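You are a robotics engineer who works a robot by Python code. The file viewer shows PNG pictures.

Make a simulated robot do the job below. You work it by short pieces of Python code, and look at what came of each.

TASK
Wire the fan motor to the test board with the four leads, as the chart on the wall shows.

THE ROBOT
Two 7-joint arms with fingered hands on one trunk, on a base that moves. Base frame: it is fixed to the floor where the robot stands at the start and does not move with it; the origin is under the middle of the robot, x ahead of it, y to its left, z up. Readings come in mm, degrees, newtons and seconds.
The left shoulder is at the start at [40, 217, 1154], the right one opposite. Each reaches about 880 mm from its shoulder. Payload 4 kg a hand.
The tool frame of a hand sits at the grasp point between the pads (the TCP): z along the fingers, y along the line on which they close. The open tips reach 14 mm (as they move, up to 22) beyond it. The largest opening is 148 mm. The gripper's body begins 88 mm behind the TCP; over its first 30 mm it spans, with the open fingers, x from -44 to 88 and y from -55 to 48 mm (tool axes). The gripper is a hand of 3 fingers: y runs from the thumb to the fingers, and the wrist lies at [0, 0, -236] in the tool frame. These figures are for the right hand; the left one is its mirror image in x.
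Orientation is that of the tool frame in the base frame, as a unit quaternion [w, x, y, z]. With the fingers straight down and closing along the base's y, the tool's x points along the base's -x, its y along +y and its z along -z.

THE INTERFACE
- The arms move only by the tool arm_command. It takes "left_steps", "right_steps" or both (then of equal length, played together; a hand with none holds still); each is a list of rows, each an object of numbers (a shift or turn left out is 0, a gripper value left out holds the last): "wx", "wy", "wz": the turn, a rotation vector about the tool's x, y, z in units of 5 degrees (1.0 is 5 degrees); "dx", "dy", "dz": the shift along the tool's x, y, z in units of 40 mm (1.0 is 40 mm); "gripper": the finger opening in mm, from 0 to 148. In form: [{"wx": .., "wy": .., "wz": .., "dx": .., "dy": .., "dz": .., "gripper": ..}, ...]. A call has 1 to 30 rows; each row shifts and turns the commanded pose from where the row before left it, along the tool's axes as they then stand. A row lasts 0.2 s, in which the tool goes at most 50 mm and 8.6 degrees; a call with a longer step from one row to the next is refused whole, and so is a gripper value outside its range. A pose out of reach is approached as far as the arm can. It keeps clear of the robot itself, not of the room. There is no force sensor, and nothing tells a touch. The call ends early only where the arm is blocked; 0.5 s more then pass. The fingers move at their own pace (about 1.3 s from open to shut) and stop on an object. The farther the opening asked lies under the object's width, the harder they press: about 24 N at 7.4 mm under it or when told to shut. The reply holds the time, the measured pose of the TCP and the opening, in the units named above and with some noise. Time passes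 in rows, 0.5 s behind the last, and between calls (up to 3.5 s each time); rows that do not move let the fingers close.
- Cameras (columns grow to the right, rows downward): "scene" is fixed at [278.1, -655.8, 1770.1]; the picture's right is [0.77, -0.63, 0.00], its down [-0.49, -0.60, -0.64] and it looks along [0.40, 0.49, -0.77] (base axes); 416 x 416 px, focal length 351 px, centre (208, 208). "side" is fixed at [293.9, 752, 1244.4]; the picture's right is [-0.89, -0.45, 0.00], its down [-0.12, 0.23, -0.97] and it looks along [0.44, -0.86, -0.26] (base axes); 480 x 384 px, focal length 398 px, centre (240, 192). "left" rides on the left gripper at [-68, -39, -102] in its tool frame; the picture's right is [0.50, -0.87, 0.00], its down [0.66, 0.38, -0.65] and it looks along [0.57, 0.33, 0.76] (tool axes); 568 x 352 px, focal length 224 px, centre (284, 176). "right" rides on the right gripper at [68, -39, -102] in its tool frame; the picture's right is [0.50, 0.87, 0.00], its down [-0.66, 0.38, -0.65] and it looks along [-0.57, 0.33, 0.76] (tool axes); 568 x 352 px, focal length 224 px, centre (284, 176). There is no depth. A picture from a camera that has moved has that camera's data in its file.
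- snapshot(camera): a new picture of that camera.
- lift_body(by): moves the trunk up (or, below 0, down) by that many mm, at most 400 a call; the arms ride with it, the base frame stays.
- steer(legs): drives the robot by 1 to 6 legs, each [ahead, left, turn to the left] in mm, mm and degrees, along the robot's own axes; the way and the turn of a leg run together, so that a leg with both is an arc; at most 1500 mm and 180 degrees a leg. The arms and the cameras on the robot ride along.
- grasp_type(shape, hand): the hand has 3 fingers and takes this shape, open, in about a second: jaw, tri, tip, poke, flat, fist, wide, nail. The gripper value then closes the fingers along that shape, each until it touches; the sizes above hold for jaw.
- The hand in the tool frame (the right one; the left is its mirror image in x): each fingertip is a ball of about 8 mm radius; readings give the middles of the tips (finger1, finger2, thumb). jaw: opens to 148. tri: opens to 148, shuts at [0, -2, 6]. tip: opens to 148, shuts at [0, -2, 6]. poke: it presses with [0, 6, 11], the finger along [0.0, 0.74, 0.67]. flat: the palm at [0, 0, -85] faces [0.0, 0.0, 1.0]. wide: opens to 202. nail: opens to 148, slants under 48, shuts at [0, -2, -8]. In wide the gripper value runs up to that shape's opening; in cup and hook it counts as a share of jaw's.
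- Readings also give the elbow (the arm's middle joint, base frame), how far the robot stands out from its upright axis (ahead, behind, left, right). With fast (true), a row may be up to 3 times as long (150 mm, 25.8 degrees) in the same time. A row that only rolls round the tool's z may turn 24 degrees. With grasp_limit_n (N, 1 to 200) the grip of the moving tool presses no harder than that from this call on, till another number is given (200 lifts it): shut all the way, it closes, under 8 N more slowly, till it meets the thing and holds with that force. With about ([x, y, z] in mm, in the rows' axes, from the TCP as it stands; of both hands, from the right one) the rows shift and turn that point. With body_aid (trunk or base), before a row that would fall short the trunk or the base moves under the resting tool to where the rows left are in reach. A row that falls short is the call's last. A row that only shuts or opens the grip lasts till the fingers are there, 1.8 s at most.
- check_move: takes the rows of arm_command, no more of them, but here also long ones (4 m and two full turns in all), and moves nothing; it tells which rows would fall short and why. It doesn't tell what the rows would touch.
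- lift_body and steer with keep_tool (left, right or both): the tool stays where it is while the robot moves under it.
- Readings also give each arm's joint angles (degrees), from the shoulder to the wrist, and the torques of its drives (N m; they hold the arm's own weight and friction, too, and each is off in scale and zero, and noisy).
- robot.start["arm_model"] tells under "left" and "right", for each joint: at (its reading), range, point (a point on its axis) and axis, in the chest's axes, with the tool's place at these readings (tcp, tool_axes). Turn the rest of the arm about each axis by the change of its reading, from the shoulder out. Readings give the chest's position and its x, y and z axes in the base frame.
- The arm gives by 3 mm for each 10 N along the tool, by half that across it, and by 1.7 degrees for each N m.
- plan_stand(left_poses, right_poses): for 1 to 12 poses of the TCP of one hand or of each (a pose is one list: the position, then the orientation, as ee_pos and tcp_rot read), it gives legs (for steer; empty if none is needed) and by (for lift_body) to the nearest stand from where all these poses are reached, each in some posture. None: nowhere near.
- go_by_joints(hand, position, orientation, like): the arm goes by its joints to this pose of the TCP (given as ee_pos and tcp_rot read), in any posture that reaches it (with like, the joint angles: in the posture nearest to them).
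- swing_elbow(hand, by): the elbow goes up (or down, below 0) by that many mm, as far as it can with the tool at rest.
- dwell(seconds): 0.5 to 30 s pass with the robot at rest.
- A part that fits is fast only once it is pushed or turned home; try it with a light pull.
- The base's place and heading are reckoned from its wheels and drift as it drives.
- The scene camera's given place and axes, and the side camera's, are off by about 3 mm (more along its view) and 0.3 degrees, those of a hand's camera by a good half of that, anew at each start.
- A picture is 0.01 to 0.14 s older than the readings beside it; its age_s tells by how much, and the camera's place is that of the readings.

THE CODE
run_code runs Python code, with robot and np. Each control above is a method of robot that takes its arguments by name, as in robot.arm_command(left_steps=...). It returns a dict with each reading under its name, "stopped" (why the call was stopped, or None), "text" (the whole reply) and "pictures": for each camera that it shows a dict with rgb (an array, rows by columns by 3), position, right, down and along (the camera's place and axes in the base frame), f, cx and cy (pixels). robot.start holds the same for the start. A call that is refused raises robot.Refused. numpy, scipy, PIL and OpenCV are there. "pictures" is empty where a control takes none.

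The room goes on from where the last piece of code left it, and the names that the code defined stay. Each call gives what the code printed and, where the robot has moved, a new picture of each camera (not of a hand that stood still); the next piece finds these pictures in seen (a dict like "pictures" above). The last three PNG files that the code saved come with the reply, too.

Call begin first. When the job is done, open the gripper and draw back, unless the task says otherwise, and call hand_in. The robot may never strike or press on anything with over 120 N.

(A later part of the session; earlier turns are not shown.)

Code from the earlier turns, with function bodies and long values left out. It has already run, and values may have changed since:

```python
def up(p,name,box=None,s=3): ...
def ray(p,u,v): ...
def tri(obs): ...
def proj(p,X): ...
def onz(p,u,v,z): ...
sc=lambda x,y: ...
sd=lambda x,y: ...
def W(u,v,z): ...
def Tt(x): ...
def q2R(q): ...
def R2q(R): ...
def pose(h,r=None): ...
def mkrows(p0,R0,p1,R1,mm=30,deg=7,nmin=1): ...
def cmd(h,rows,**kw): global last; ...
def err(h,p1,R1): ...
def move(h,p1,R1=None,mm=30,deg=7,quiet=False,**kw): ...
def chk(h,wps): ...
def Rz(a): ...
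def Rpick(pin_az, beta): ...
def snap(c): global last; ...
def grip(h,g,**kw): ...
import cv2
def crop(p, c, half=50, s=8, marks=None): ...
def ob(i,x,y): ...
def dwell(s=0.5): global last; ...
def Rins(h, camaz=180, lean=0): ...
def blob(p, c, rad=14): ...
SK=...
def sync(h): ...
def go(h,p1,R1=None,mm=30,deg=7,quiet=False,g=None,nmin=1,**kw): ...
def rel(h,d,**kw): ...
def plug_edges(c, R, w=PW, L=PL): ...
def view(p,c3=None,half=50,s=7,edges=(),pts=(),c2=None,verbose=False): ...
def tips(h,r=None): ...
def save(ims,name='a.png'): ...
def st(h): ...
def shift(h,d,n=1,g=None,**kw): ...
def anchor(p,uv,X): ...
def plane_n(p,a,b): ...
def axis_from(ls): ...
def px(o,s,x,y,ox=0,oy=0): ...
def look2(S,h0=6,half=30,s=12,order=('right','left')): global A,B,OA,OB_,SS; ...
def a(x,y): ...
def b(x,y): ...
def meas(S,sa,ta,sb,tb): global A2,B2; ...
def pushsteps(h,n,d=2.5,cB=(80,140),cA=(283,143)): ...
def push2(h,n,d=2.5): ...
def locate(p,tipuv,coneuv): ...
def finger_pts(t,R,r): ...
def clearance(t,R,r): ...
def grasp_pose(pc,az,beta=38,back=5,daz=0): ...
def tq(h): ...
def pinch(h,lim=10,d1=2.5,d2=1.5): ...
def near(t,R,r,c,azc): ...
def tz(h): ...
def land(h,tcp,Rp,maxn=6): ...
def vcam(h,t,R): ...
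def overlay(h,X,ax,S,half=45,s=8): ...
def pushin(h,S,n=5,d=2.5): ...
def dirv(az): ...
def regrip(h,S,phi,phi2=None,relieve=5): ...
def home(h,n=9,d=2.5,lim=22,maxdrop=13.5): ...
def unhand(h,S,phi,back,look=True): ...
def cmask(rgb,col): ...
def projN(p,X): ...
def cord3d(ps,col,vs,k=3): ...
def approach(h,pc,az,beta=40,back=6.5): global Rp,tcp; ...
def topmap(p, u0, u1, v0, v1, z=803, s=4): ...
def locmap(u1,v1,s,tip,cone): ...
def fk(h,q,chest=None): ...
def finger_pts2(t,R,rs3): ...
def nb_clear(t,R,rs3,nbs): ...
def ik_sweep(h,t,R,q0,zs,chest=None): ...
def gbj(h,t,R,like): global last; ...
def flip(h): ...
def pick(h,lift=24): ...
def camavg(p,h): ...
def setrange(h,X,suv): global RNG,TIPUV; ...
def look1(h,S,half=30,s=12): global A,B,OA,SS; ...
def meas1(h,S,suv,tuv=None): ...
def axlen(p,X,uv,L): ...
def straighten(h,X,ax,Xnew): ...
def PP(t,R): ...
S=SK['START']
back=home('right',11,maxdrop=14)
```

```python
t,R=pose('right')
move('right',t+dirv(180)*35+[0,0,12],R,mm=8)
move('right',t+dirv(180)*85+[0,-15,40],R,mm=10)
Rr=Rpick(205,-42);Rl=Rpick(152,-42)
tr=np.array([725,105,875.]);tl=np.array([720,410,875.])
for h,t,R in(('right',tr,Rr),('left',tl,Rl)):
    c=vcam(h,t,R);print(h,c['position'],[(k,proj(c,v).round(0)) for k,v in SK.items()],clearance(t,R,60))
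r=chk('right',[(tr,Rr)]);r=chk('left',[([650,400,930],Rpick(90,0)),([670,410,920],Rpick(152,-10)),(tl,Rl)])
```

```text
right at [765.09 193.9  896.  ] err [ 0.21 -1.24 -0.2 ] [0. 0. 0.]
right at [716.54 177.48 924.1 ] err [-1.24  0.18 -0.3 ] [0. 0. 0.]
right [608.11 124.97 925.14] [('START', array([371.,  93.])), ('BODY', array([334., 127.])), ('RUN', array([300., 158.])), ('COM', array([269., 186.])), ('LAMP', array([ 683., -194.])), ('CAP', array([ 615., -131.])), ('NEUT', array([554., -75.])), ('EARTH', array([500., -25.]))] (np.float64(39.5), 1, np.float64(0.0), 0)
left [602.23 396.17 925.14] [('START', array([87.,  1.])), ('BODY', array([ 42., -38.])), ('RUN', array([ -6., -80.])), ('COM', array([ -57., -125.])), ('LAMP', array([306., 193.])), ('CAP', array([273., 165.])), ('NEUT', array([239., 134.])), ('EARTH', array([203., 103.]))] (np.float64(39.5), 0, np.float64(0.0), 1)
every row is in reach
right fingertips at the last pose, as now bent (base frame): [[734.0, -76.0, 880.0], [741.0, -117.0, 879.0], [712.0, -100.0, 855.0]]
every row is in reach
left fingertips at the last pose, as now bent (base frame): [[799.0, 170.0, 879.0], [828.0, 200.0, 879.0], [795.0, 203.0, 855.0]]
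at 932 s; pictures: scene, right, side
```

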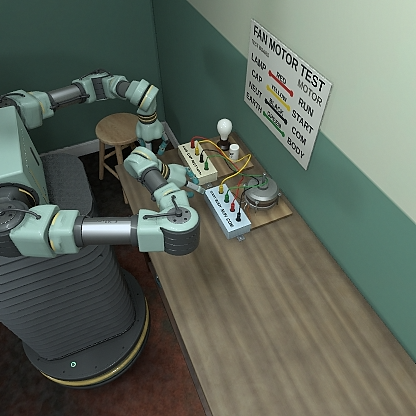

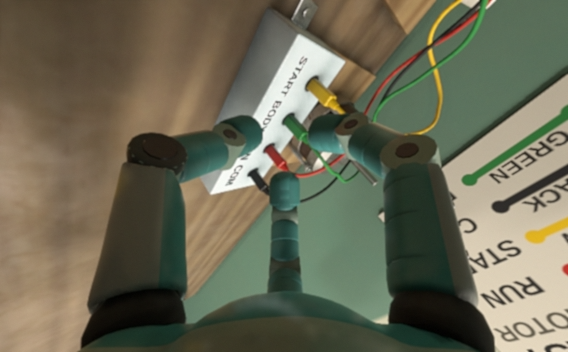

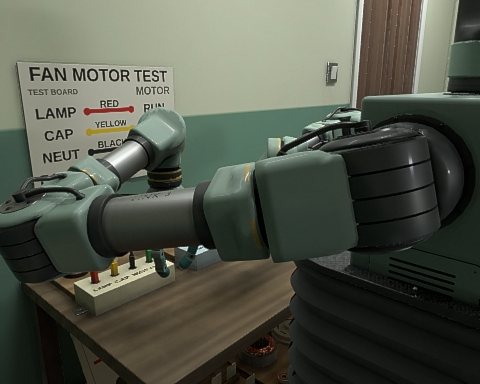

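```python
move('right',[690,115,925],Rr,mm=12,deg=6);grip('right',130)
move('right',[700,115,892],Rr,mm=8)
move('left',[650,400,930],Rpick(90,0),mm=15,deg=8)
move('left',[670,405,930],Rpick(152,-10),mm=15,deg=8)
move('left',[685,400,925],Rl,mm=12,deg=6);grip('left',130)
move('left',[697,400,892],Rl,mm=8);dwell(1)
A=snap('right');B=snap('left')
def frontmap(p,u,v0,v1,z0,z1,s=5):
    zz,vv=np.meshgrid(np.arange(z1,z0,-1/s),np.arange(v1,v0,-1/s),indexing='ij')
    q,_=projN(p,np.c_[np.full(zz.size,u),vv.ravel(),zz.ravel()])
    im=cv2.remap(p['rgb'],(q[:,0]-.5).reshape(zz.shape).astype(np.float32),(q[:,1]-.5).reshape(zz.shape).astype(np.float32),cv2.INTER_CUBIC)
    for z in (843.5,871.5):
        y=int((z1-z)*s)
        for x in range(0,im.shape[1],12):cv2.line(im,(x,y),(x+2,y),(255,0,255),1)
    return im
im=np.vstack([frontmap(B,816.5,290,495,815,905,6),frontmap(A,820.4,25,230,815,905,6)])
save([im])
```

```text
right at [690.36 114.94 924.1 ] err [-0.36  0.06  0.9 ] [-0.18  0.08  0.09]
right open 129.3 [[62.6, 36.1, 5.2], [-63.2, 36.2, 5.7], [-0.5, -72.8, 5.4]]
right at [697.05 115.2  894.1 ] err [ 2.95 -0.2  -2.1 ] [-0.23  0.06  0.24]
left at [648.66 400.41 930.  ] err [ 1.34 -0.41  0.  ] [ 0.03 -0.23 -0.02]
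left at [671.79 405.37 929.3 ] err [-1.79 -0.37  0.7 ] [-0.    0.14  0.02]
left at [683.11 399.26 925.1 ] err [ 1.89  0.74 -0.1 ] [ 0.19  0.22 -0.18]
left open 129.3 [[-62.9, 37.0, 6.0], [62.6, 37.2, 6.6], [0.9, -73.1, 5.8]]
left at [696.49 401.22 892.2 ] err [ 0.51 -1.22 -0.2 ] [-0.06 -0.18  0.4 ]
at 947 s; pictures: scene, right, left, side, a.png
```

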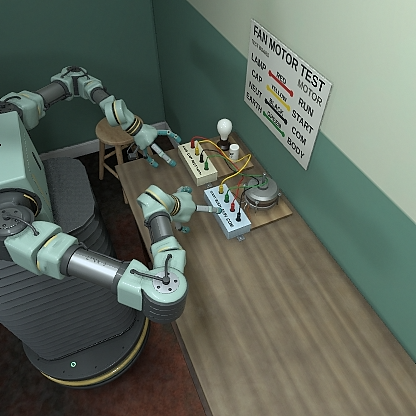

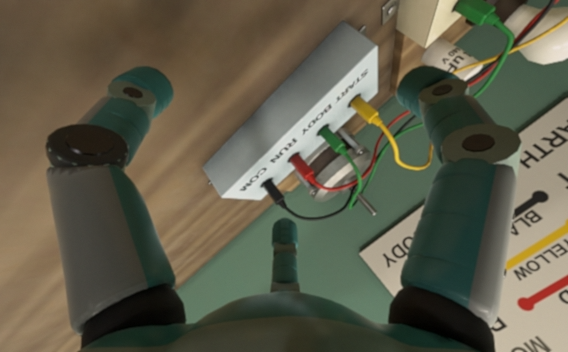

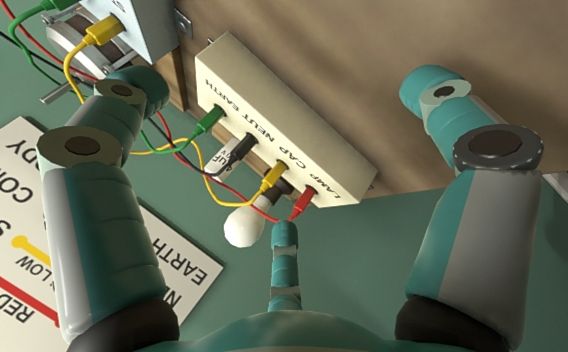

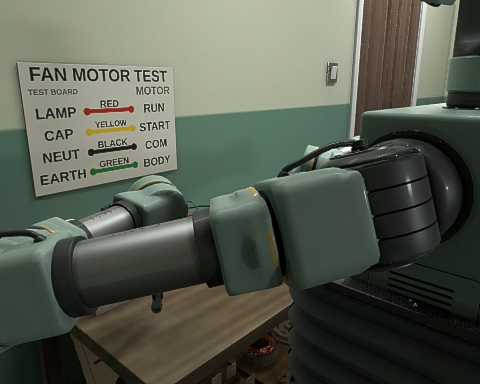

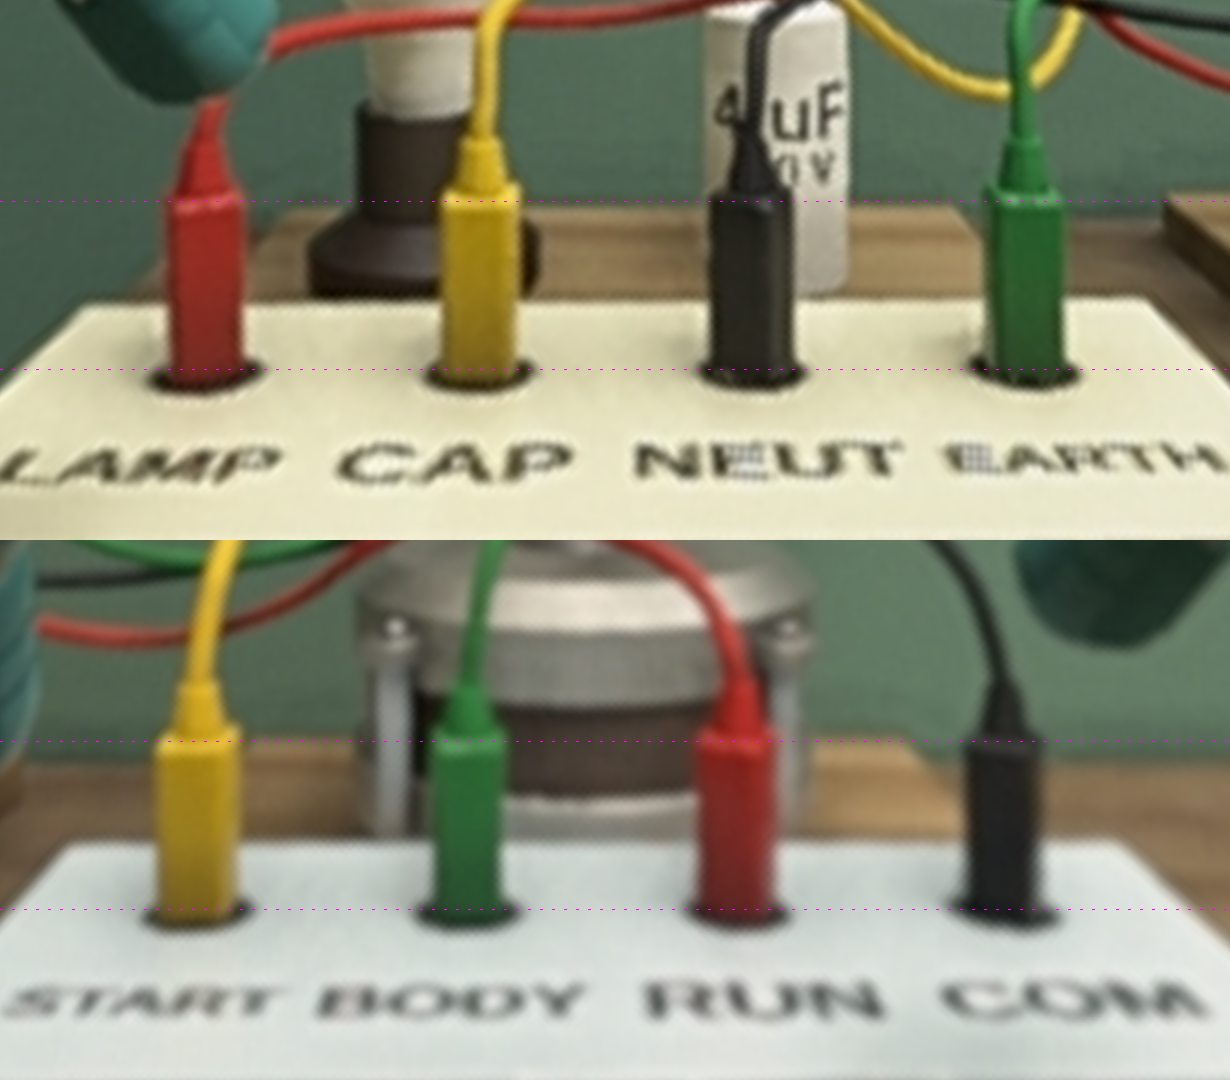

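```python
up(A['rgb'],'a.png',(300,130,420,230),8);up(B['rgb'],'b.png',(0,20,120,130),8)
p=snap('scene');up(p['rgb'],'c.png',(215,155,295,215),12)
```

```text
at 947 s; pictures: a.png, b.png, c.png
```

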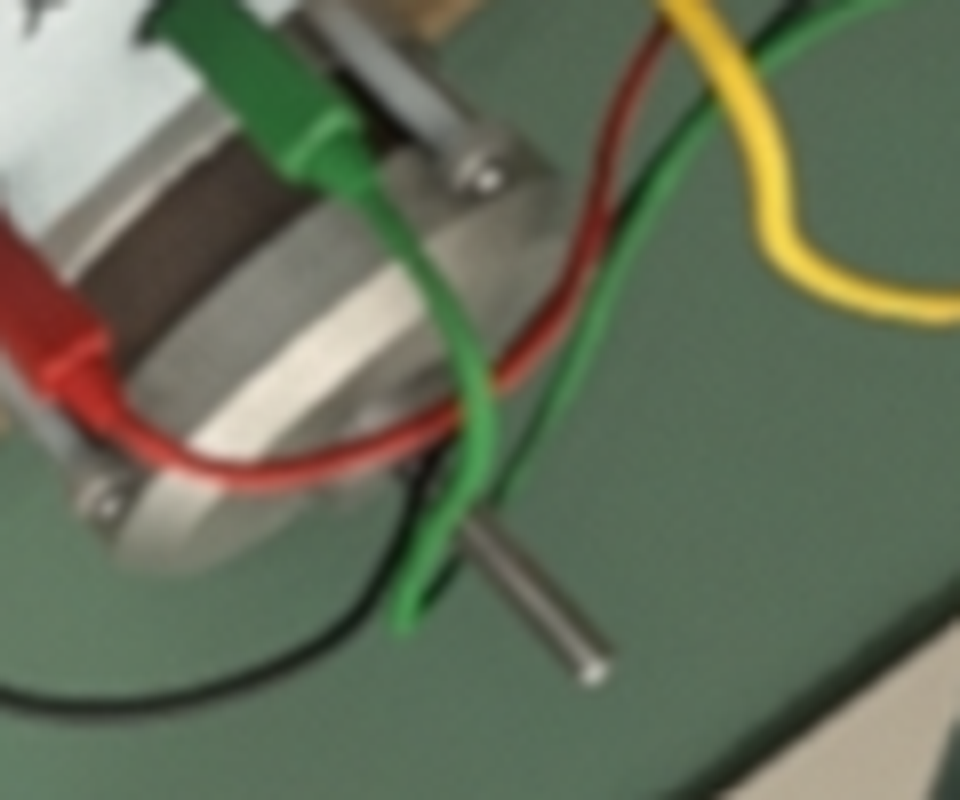

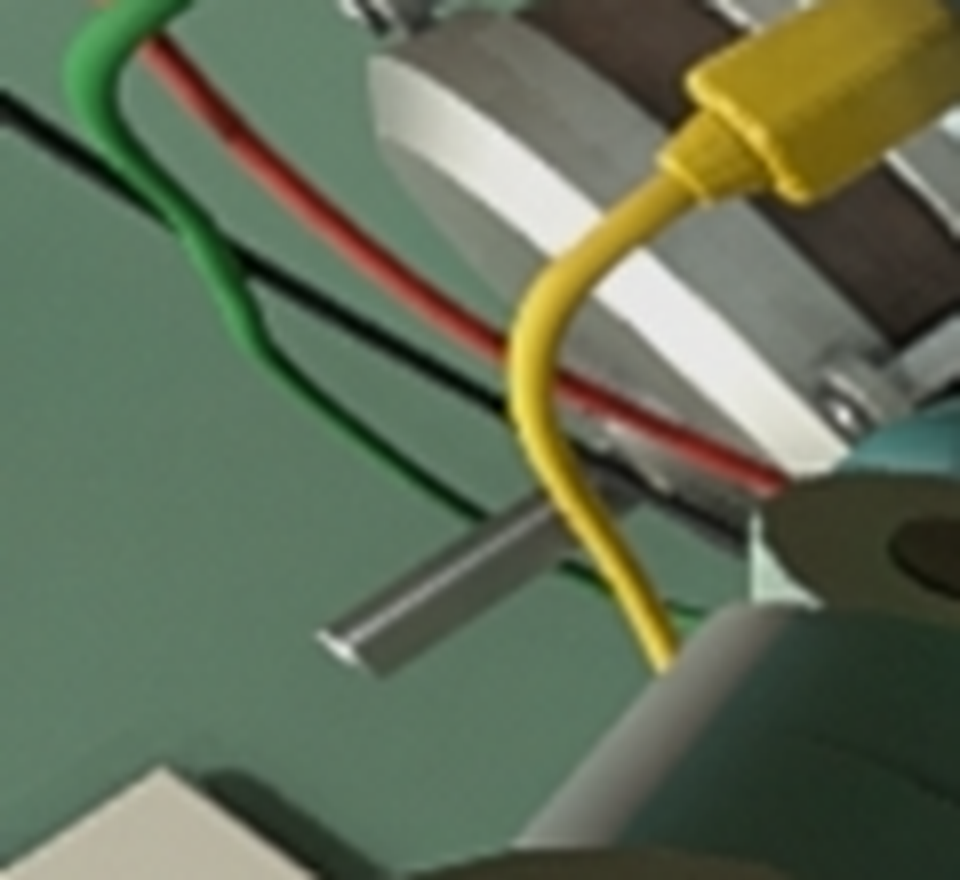

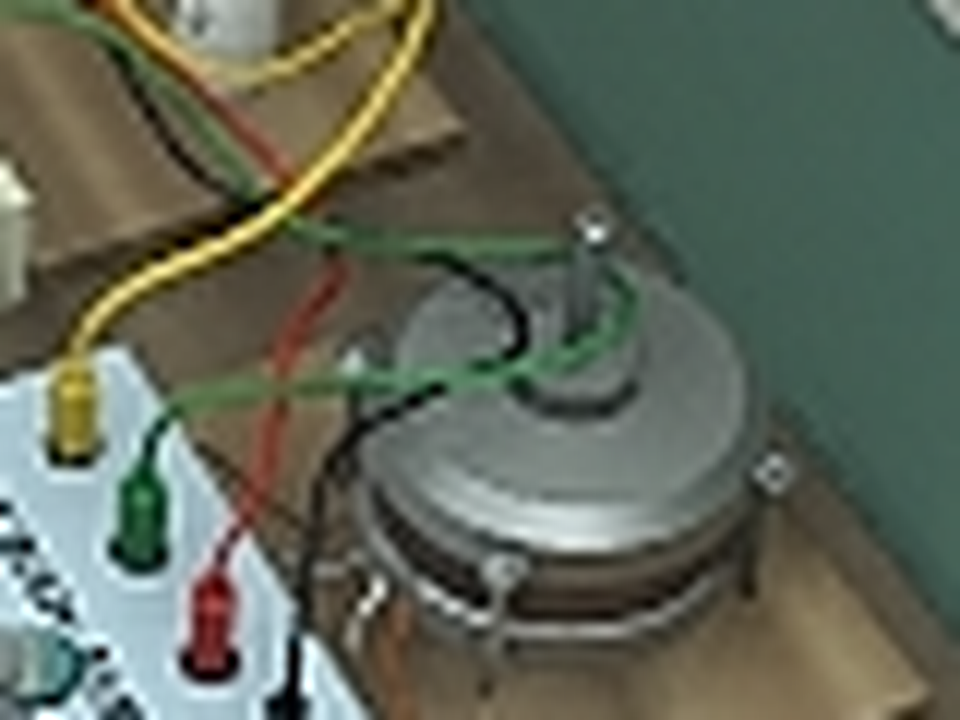

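```python
X,e=tri([(p,264.6,174.2),(A,374.4,213.5),(B,43.1,101.9)]);print('shaft top',X,e);SH=X
tr=np.array([770,60,1040.]);Rr=Rpick(215,-25);tl=np.array([760,300,1040.]);Rl=Rpick(110,-25)
for h,t,R in(('right',tr,Rr),('left',tl,Rl)):
    c=vcam(h,t,R);print(h,c['position'],proj(c,SH),proj(c,np.array([850,140,925.])),proj(c,np.array([900,230,925.])))
r1=chk('right',[([690,100,1000],Rpick(205,-42)),(tr,Rr)]);r2=chk('left',[([690,390,1000],Rpick(152,-42)),(tl,Rl)])
if all('every row' in r['text'] for r in(r1,r2)):
    move('right',[690,100,1000],Rpick(205,-42),mm=15);move('right',tr,Rr,mm=15)
    move('left',[690,390,1000],Rpick(152,-42),mm=15);move('left',tl,Rl,mm=15);dwell(1)
    A=snap('right');B=snap('left');p=snap('scene')
    save([topmap(A,800,1000,40,280,930,3),topmap(B,800,1000,40,280,930,3)])
```

```text
shaft top [943.41 128.75 948.14] [0.9, 2.2, 2.0]
right [ 666.92   70.22 1116.46] [345.8  149.86] [333.47  86.  ] [403.86  77.57]
left [ 669.7   350.75 1116.46] [233.79 183.18] [224.21 131.79] [288.51 164.53]
every row is in reach
right fingertips at the last pose, as now bent (base frame): [[770.0, -83.0, 1048.0], [811.0, -202.0, 1049.0], [697.0, -175.0, 1003.0]]
every row is in reach
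left fingertips at the last pose, as now bent (base frame): [[755.0, 38.0, 1051.0], [880.0, 47.0, 1050.0], [810.0, 142.0, 1004.0]]
right at [691.14 100.6  999.3 ] err [-1.14 -0.6   0.7 ] [ 0.33 -0.2   0.23]
right at [ 770.41   59.98 1041.5 ] err [-0.41  0.02 -1.5 ] [-0.31 -0.04 -0.33]
left at [ 689.98  389.47 1000.2 ] err [ 0.02  0.53 -0.2 ] [-0.02 -0.27 -0.23]
left at [ 758.6   301.79 1039.4 ] err [ 1.4  -1.79  0.6 ] [-0.09  0.14 -0.03]
at 956 s; pictures: scene, right, left, side, a.png
```

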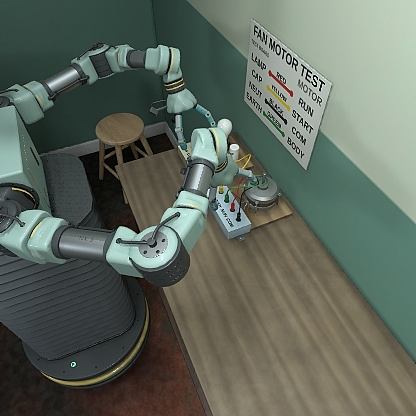

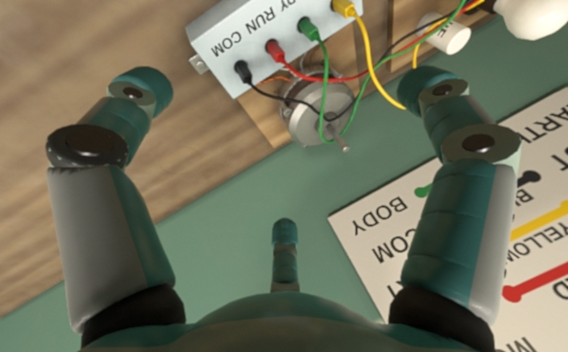

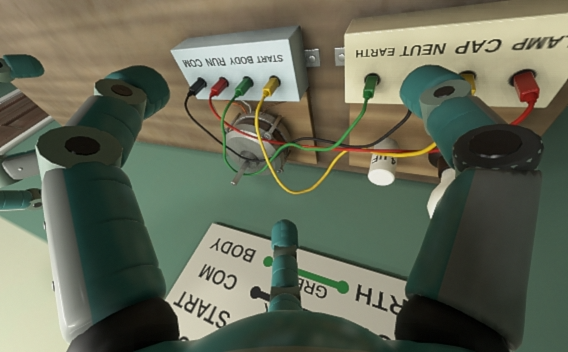

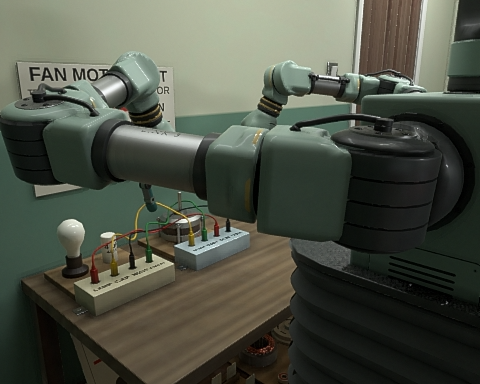

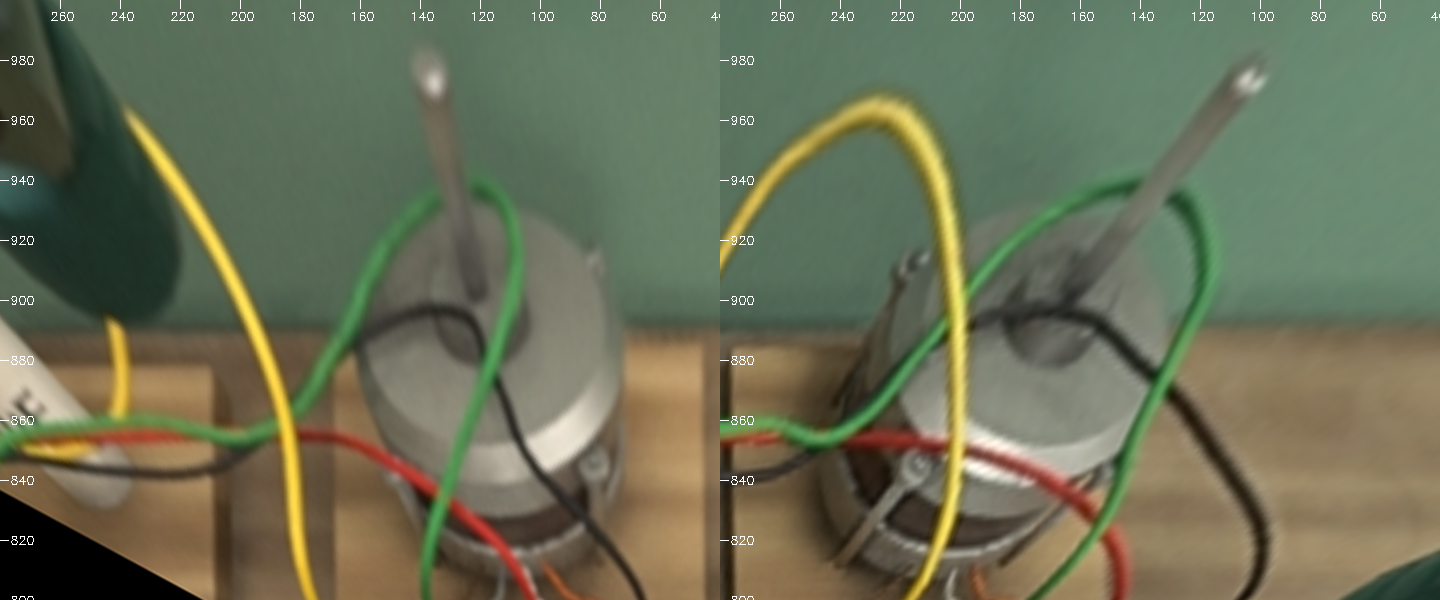

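```python
def mp(c,x,y):return tuple(proj(c,np.array([1000-y/3,280-x/3,930.])))
def T(xa,xb,y):
    X,e=tri([(A,*mp(A,xa,y)),(B,*mp(B,xb-720,y))]);return X.round(0)
print('green',[T(*q) for q in((430,1078,560),(449,1119,480),(478,1155,400),(497,1180,350),(513,1205,300),(514,1205,230),(470,1140,187),(380,1003,260),(305,878,400))])
print('black',[T(*q) for q in((585,1262,520),(525,1220,450),(495,1165,380),(435,1040,311))])
print('red',[T(*q) for q in((510,1120,570),(440,1075,500),(380,1010,455))])
print('yellow',[T(*q) for q in((303,938,560),(287,957,420),(245,955,300),(178,938,180))])
print('shaft top',T(432,1250,72),'hub top',T(478,1072,295), 'motor rim',T(485,1040,440))
```

```text
green [array([827., 143., 913.]), array([851., 134., 918.]), array([877., 123., 920.]), array([893., 116., 921.]), array([908., 110., 924.]), array([932., 110., 923.]), array([955., 127., 918.]), array([945., 164., 906.]), array([909., 201., 891.])]
black [array([835.,  86., 920.]), array([856., 106., 924.]), array([886., 118., 918.]), array([932., 145., 901.])]
red [array([831., 116., 902.]), array([852., 140., 909.]), array([870., 163., 908.])]
yellow [array([830., 191., 909.]), array([872., 192., 918.]), array([903., 200., 928.]), array([928., 214., 938.])]
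shaft top [944. 129. 949.] hub top [943. 130. 897.] motor rim [898. 130. 885.]
at 956 s; pictures: none, as the robot has not moved
```

```python
Rk=Rpick(245,-55)
move('right',[770,20,1040],Rpick(235,-45),mm=15)
last=robot.grasp_type(shape='poke',hand='right');print(last['right_fingertips'],last['right_opening'])
dwell(1)
print('lug',T(595,1120,465),'lug2',T(362,920,465))
def tp_(tip,R):return np.array(tip,float)-R@np.array([0,0,6.])
r=chk('right',[(tp_([890,60,990],Rk),Rk),(tp_([905,80,909],Rk),Rk),(tp_([926,122,909],Rk),Rk),(tp_([926,130,985],Rpick(240,-70)),Rpick(240,-70)),(tp_([830,140,1000],Rpick(225,-80)),Rpick(225,-80)),(tp_([735,140,900],Rpick(215,-70)),Rpick(215,-70))])
B=snap('left');A=snap('right');C=snap('side')
up(B['rgb'],'b.png',None,2);up(C['rgb'],'c.png',None,2)
```

```text
right at [ 770.57   20.6  1040.4 ] err [-0.57 -0.6  -0.4 ] [ 0.13 -0.16  0.11]
[[15.7, 9.4, -31.1], [-14.9, 8.7, -30.6], [0.3, 3.5, 5.2]] 0.0
lug [898.  85. 874.] lug2 [887. 181. 886.]
every row is in reach
right fingertips at the last pose, as now bent (base frame): [[708.0, -62.0, 921.0], [719.0, -92.0, 921.0], [744.0, -67.0, 899.0]]
at 961 s; pictures: scene, right, side, b.png, c.png
```

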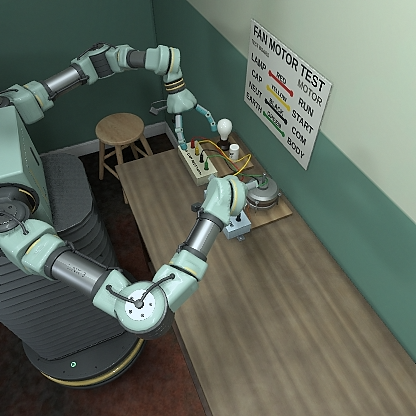

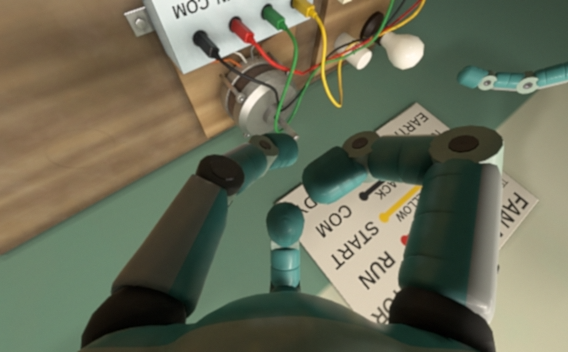

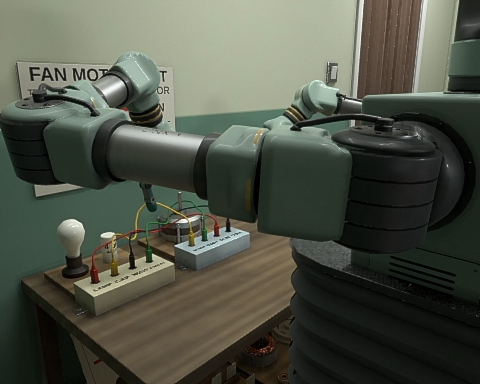

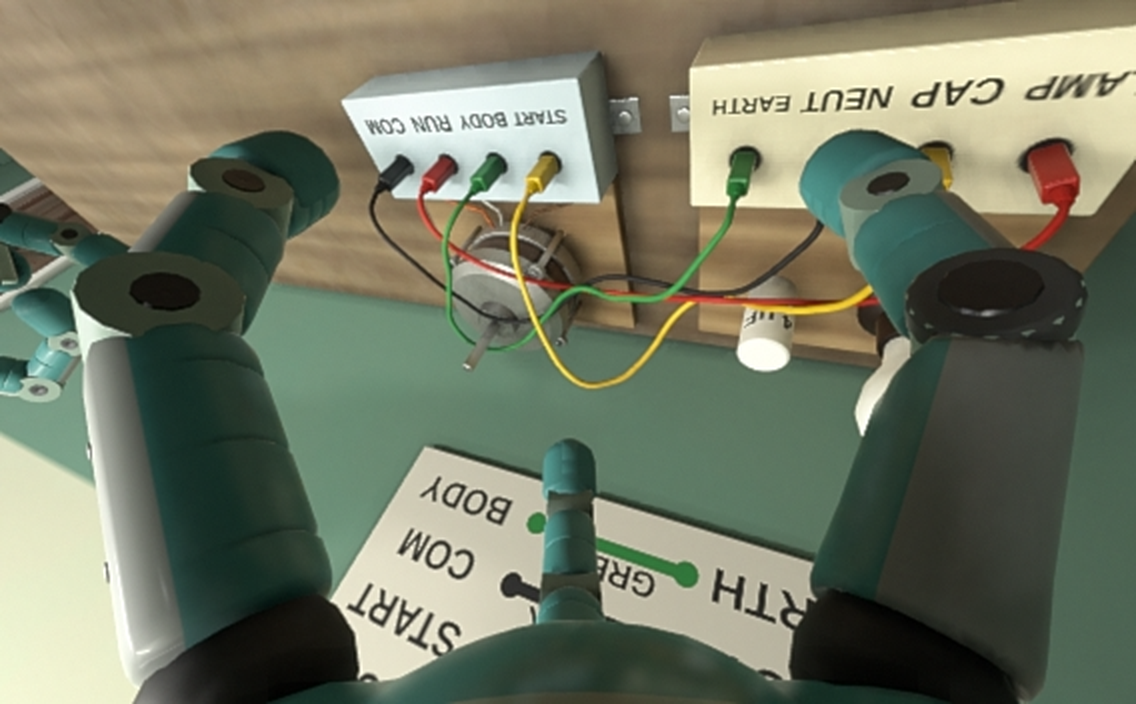

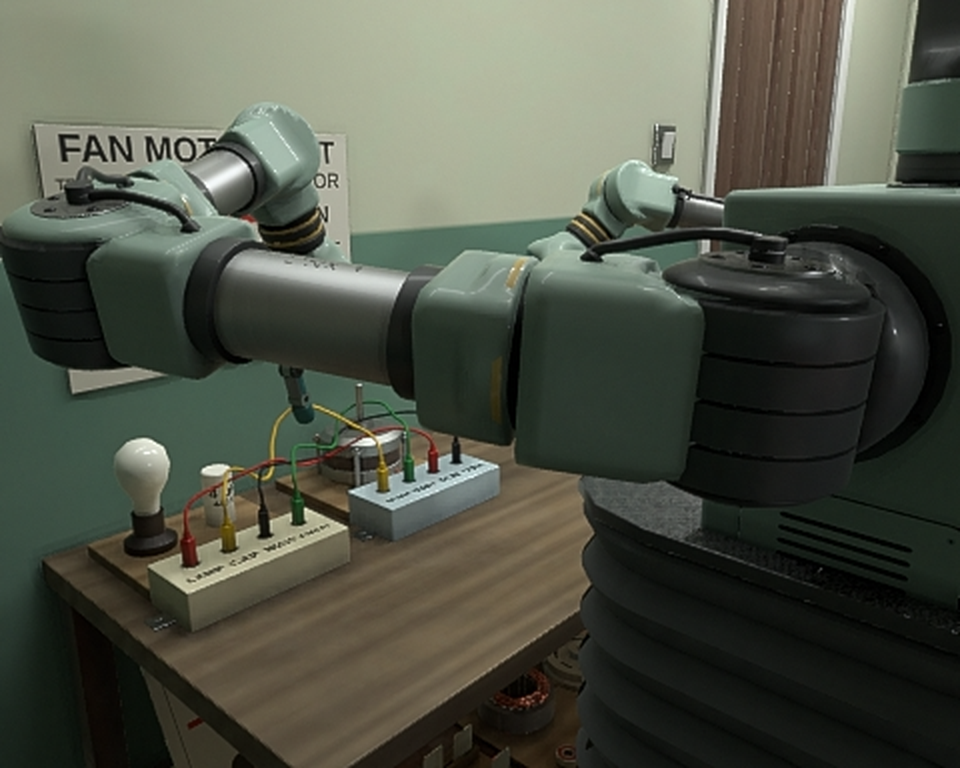

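```python
def tp_(tip,R):return np.array(tip,float)-R@np.array([0,3.5,5.2])
move('right',tp_([880,50,1000],Rk),Rk,mm=12,deg=5)
move('right',tp_([897,70,945],Rk),Rk,mm=8)
move('right',tp_([903,83,914],Rk),Rk,mm=5);dwell(1);st('right')
A=snap('right');B=snap('left')
save([view(A,None,90,4,(),[np.array([915,109.5,923.]),SH],c2=(284,150)),view(B,np.array([915,110,920.]),45,8,(),[np.array([903,83,914.])])])
```

```text
right at [877.51  46.37 998.8 ] err [-0.16 -2.05  1.32] [-0.03  0.12 -0.16]
right at [893.58  63.25 945.8 ] err [ 0.77  1.07 -0.68] [-0.03  0.17 -0.01]
right at [900.13  78.14 915.2 ] err [ 0.22 -0.82 -1.08] [ 0.31 -0.12  0.  ]
right tcp [900.16  78.04 915.2 ] open 0.0 tips [[16.2, 10.7, -33.0], [-16.5, 9.1, -32.0], [0.4, 0.2, 5.4]] tq [16.89, 1.2, 6.93, 3.01, 0.64, 0.45, -0.09]
origin 194 60 scale 4
origin 181 113 scale 8
at 969 s; pictures: scene, right, side, a.png
```

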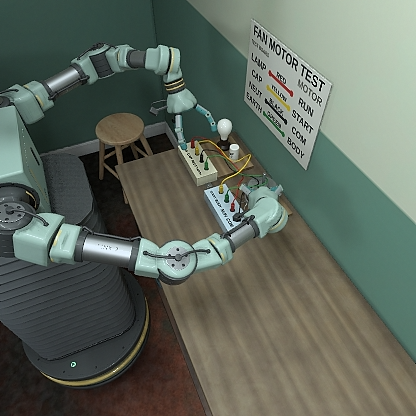

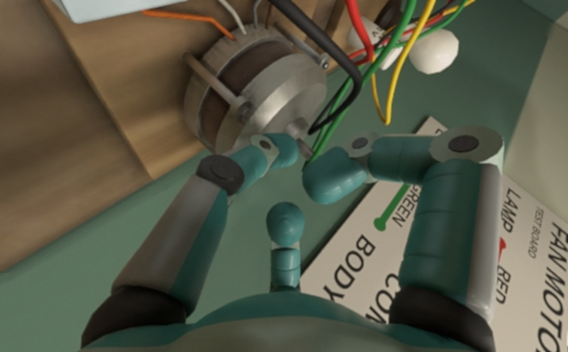

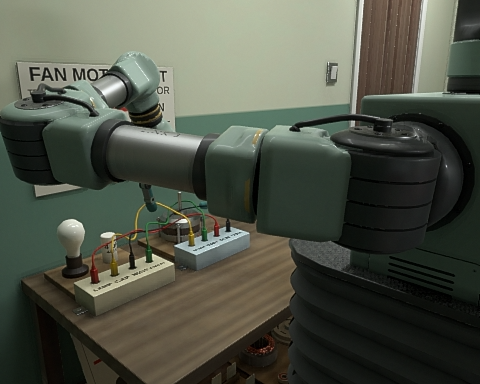

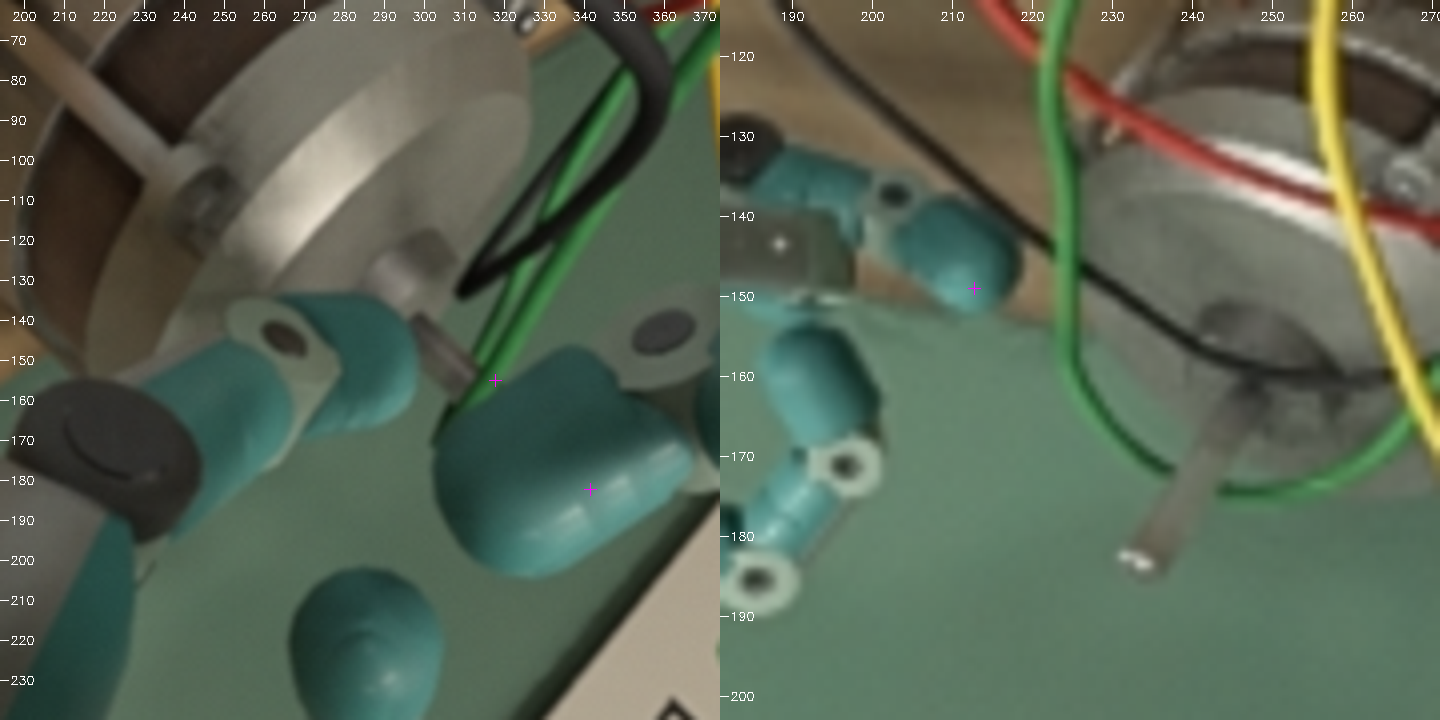

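```python
move('right',tp_([914,107,914],Rk),Rk,mm=4)
move('right',tp_([923,128,915],Rk),Rk,mm=4);dwell(1);st('right')
A=snap('right');B=snap('left')
save([view(A,None,90,4,(),(),c2=(284,150)),view(B,np.array([915,110,920.]),45,8)])
```

```text
right at [911.98 100.68 913.9 ] err [-0.63  0.64  0.22] [-0.3  -0.01 -0.11]
right at [918.44 125.31 915.2 ] err [ 1.91 -2.99 -0.08] [-0.2  -0.02 -0.09]
right tcp [918.48 124.8  915.3 ] open 0.0 tips [[16.2, 10.7, -33.0], [-16.5, 9.1, -32.0], [0.4, 0.2, 5.4]] tq [17.78, 0.93, 6.46, 3.08, 0.64, 0.44, -0.06]
origin 194 60 scale 4
origin 181 113 scale 8
at 974 s; pictures: scene, right, side, a.png
```

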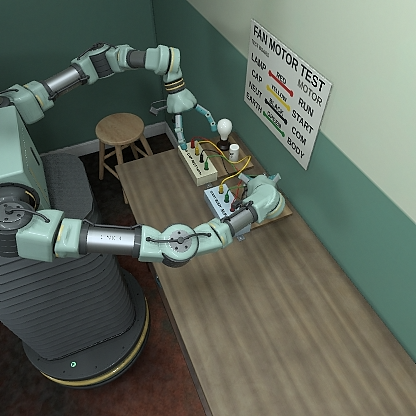

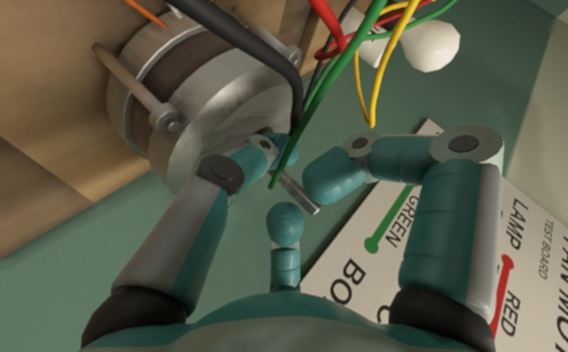

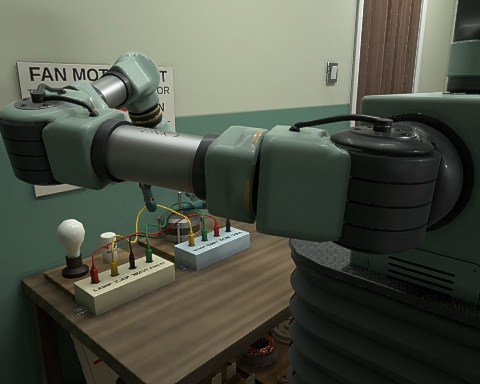

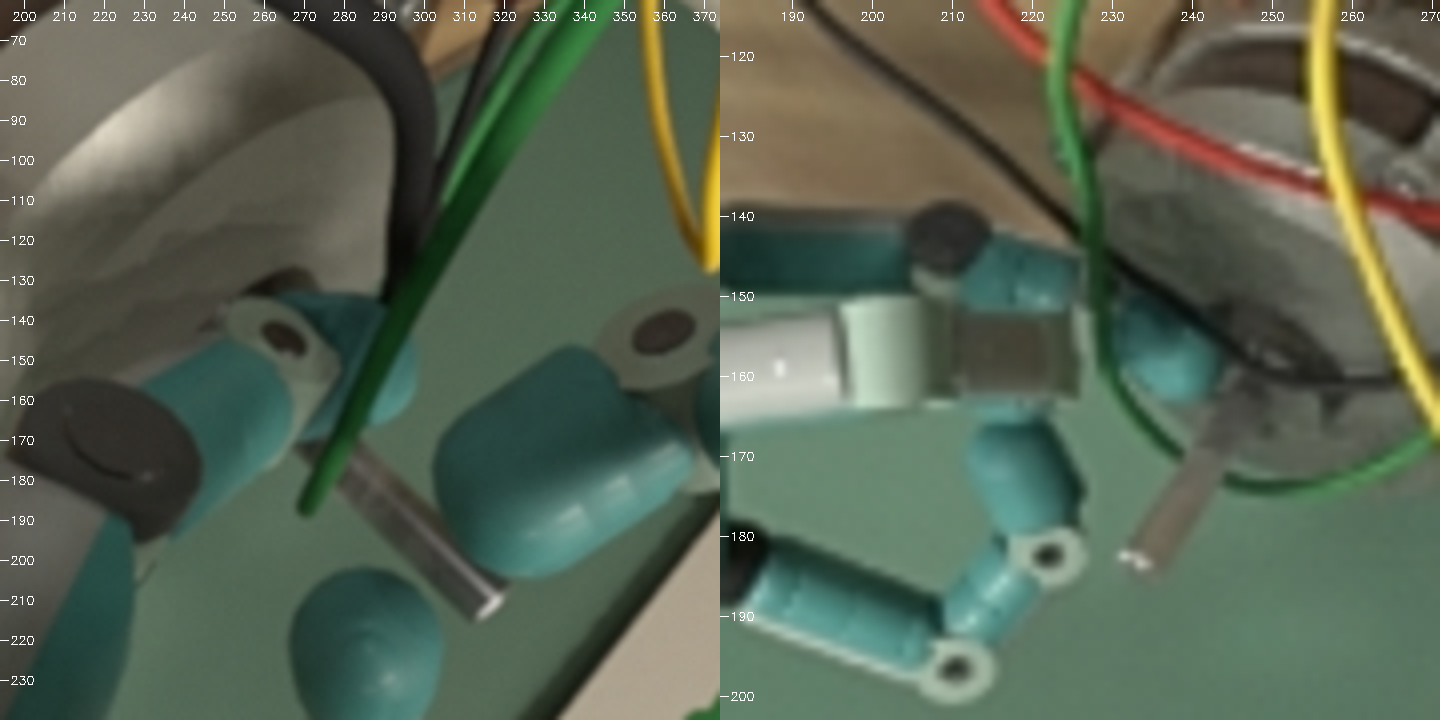

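```python
R1=Rpick(243,-64);move('right',tp_([921,131,935],R1),R1,mm=4,deg=2)
A0=snap('right')
R1=Rpick(240,-76);move('right',tp_([915,134,975],R1),R1,mm=4,deg=2);dwell(1);st('right')
A=snap('right');B=snap('left')
save([view(A0,None,60,4,(),(),c2=(284,150)),view(A,None,60,4,(),(),c2=(284,150))])
up(B['rgb'],'b.png',(160,50,400,230),4)
```

```text
right at [919.62 123.36 934.6 ] err [-1.44  2.11 -0.47] [0.11 0.09 0.23]
right at [910.69 129.85 972.6 ] err [ 1.37 -0.95  0.26] [0.37 0.08 0.12]
right tcp [910.66 129.95 972.2 ] open 0.0 tips [[16.2, 10.7, -33.0], [-16.5, 9.1, -32.0], [0.4, 0.2, 5.4]] tq [16.51, 1.65, 7.42, 3.68, 0.62, 0.45, -0.06]
origin 224 90 scale 4
origin 224 90 scale 4
at 978 s; pictures: scene, right, side, a.png, b.png
```

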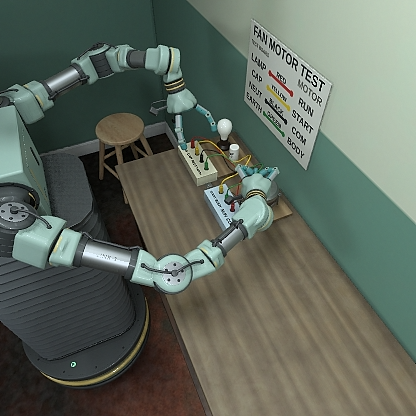

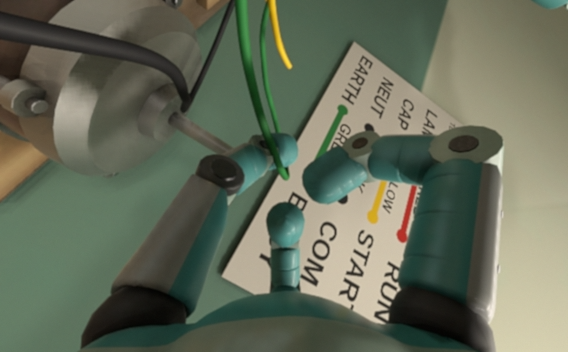

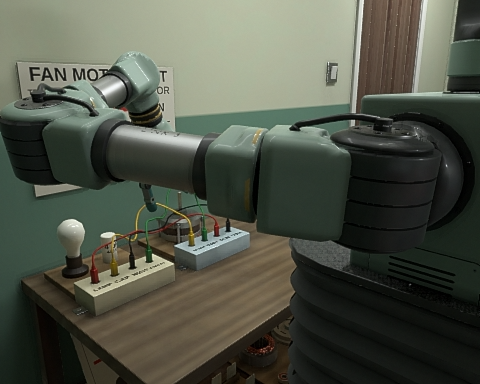

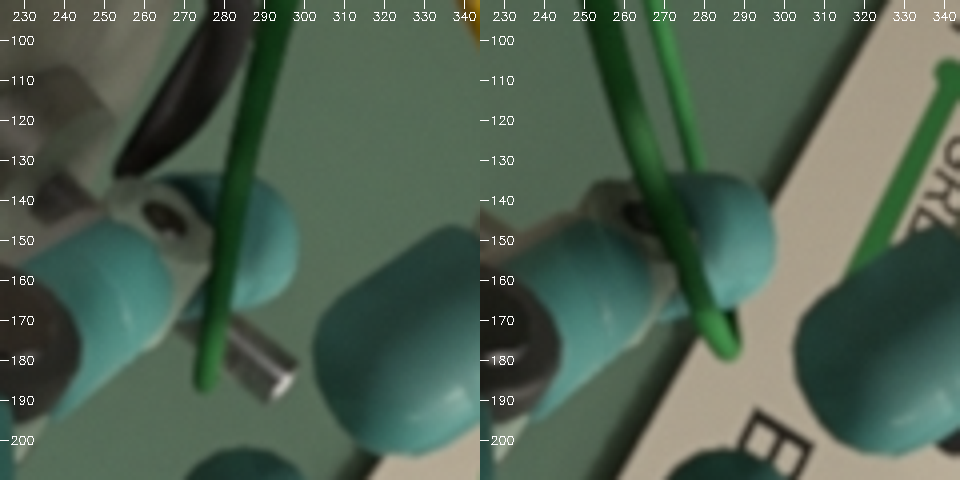

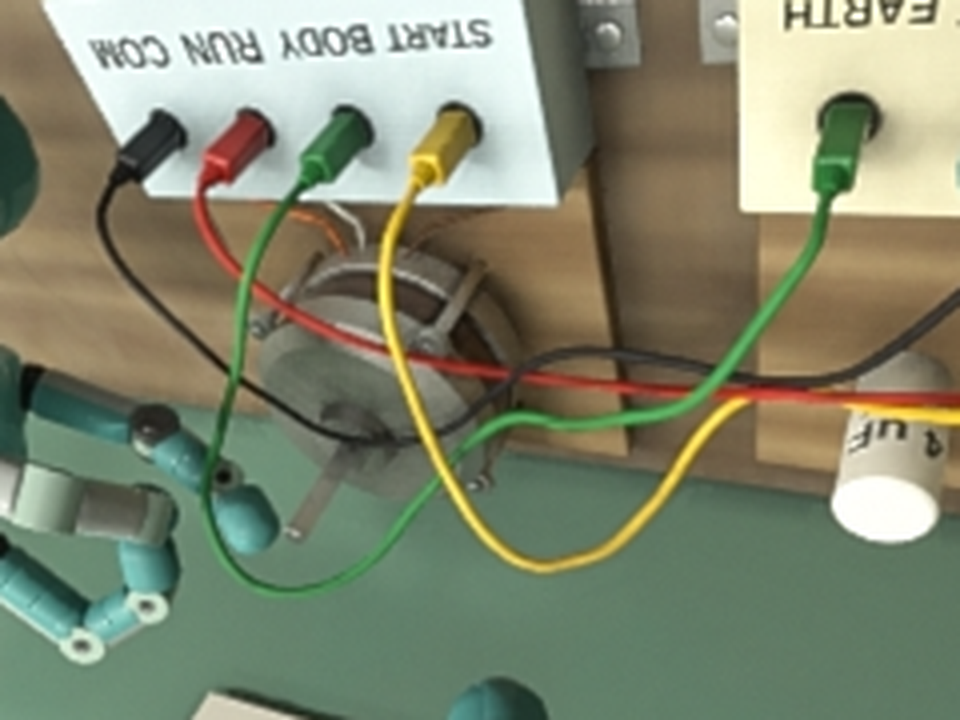

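```python
move('left',[745,345,1040],Rl,mm=12)
R1=Rpick(235,-82);move('right',tp_([875,138,1005],R1),R1,mm=5,deg=2)
R1=Rpick(228,-85);move('right',tp_([820,142,1005],R1),R1,mm=5,deg=2);dwell(0.5);st('right')
A=snap('right');B=snap('left')
up(B['rgb'],'b.png',(120,30,380,240),4)
```

```text
left at [ 743.84  343.12 1041.5 ] err [ 1.16  1.88 -1.5 ] [-0.1   0.17  0.08]
right at [ 871.81  131.91 1002.3 ] err [-0.05  1.47 -0.04] [-0.15 -0.36 -0.17]
right at [ 816.09  136.85 1001.4 ] err [0.24 1.08 0.57] [0.18 0.37 0.15]
right tcp [ 816.22  136.78 1001.6 ] open 0.0 tips [[16.2, 10.7, -33.0], [-16.5, 9.1, -32.0], [0.4, 0.2, 5.4]] tq [12.45, 1.3, 9.38, 1.97, -0.08, 0.5, -0.02]
at 986 s; pictures: scene, right, left, side, b.png
```

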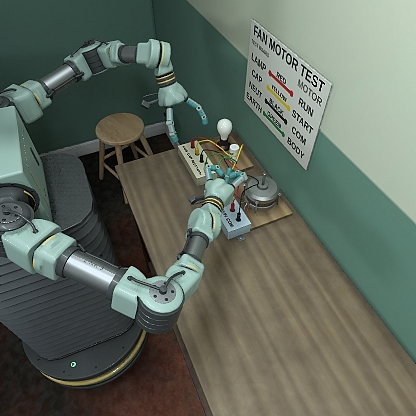

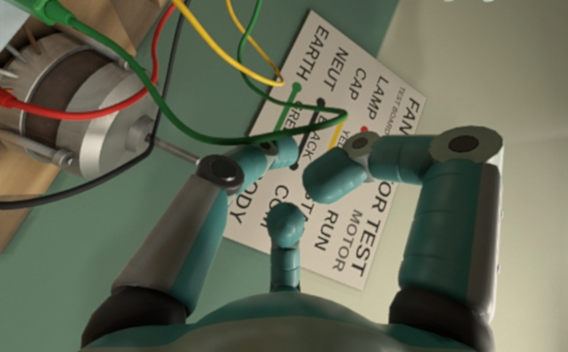

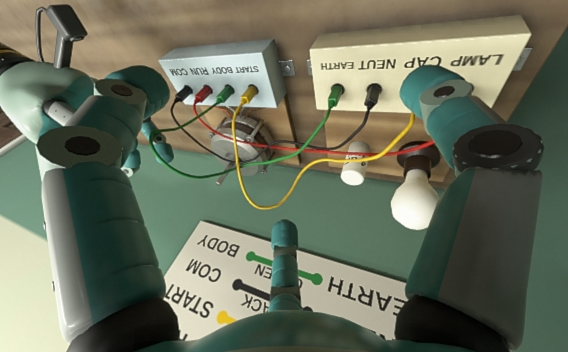

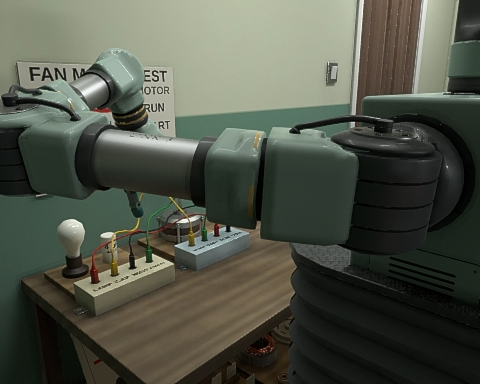

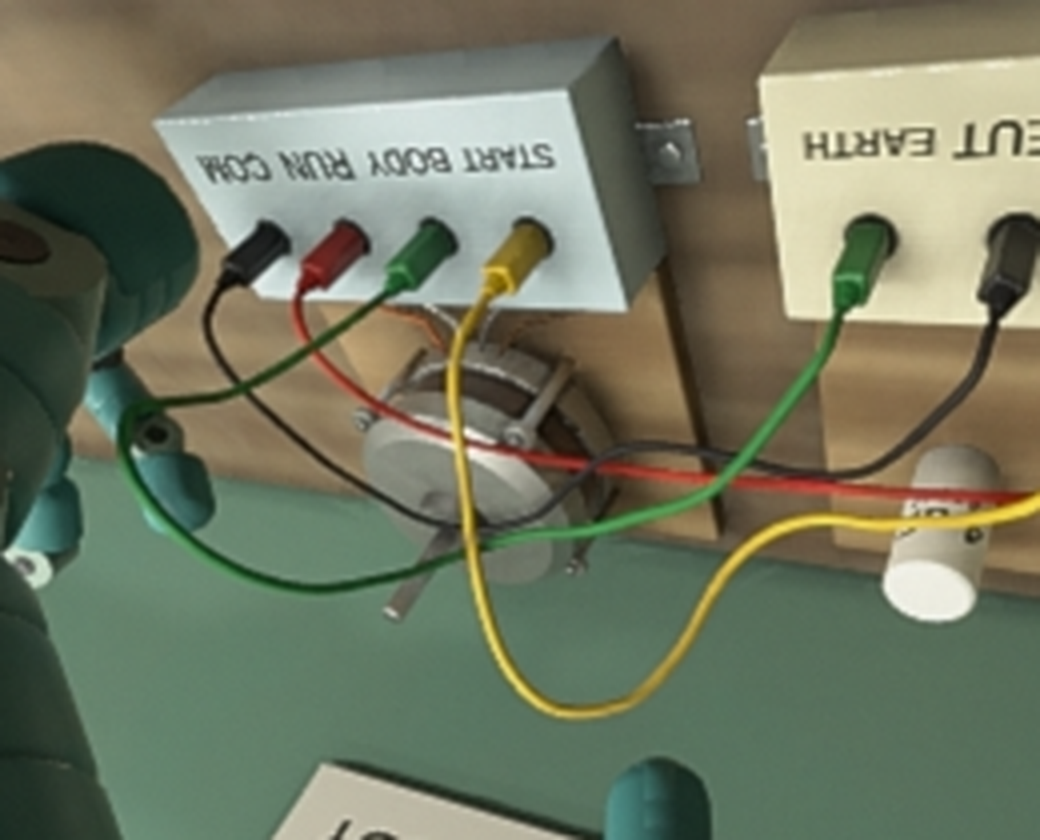

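```python
R1=Rpick(258,-82);R2=Rpick(265,-75)
r=chk('right',[(tp_([800,160,995],R1),R1),(tp_([760,165,960],R2),R2),(tp_([725,165,900],R2),R2)])
if 'every row' in r['text']:
    move('right',tp_([805,160,995],R1),R1,mm=5,deg=3)
    A0=snap('right')
    move('right',tp_([765,165,962],R2),R2,mm=5,deg=3);dwell(0.5);st('right')
    A=snap('right');B=snap('left')
    up(A0['rgb'],'c.png',None,1.5)
    up(B['rgb'],'b.png',(120,0,380,240),4)
```

```text
every row is in reach
right fingertips at the last pose, as now bent (base frame): [[716.0, -66.0, 916.0], [746.0, -78.0, 915.0], [744.0, -40.0, 897.0]]
right at [804.52 155.79 993.  ] err [-0.7  -1.31 -0.74] [-0.37 -0.26  0.15]
right at [765.48 158.43 960.4 ] err [-1.    0.66 -0.43] [-0.04 -0.03  0.04]
right tcp [765.48 157.71 960.  ] open 0.0 tips [[16.2, 10.7, -33.0], [-16.5, 9.1, -32.0], [0.4, 0.2, 5.4]] tq [14.1, 2.58, 7.7, 3.7, 0.77, 0.49, -0.06]
at 993 s; pictures: scene, right, side, c.png, b.png
```

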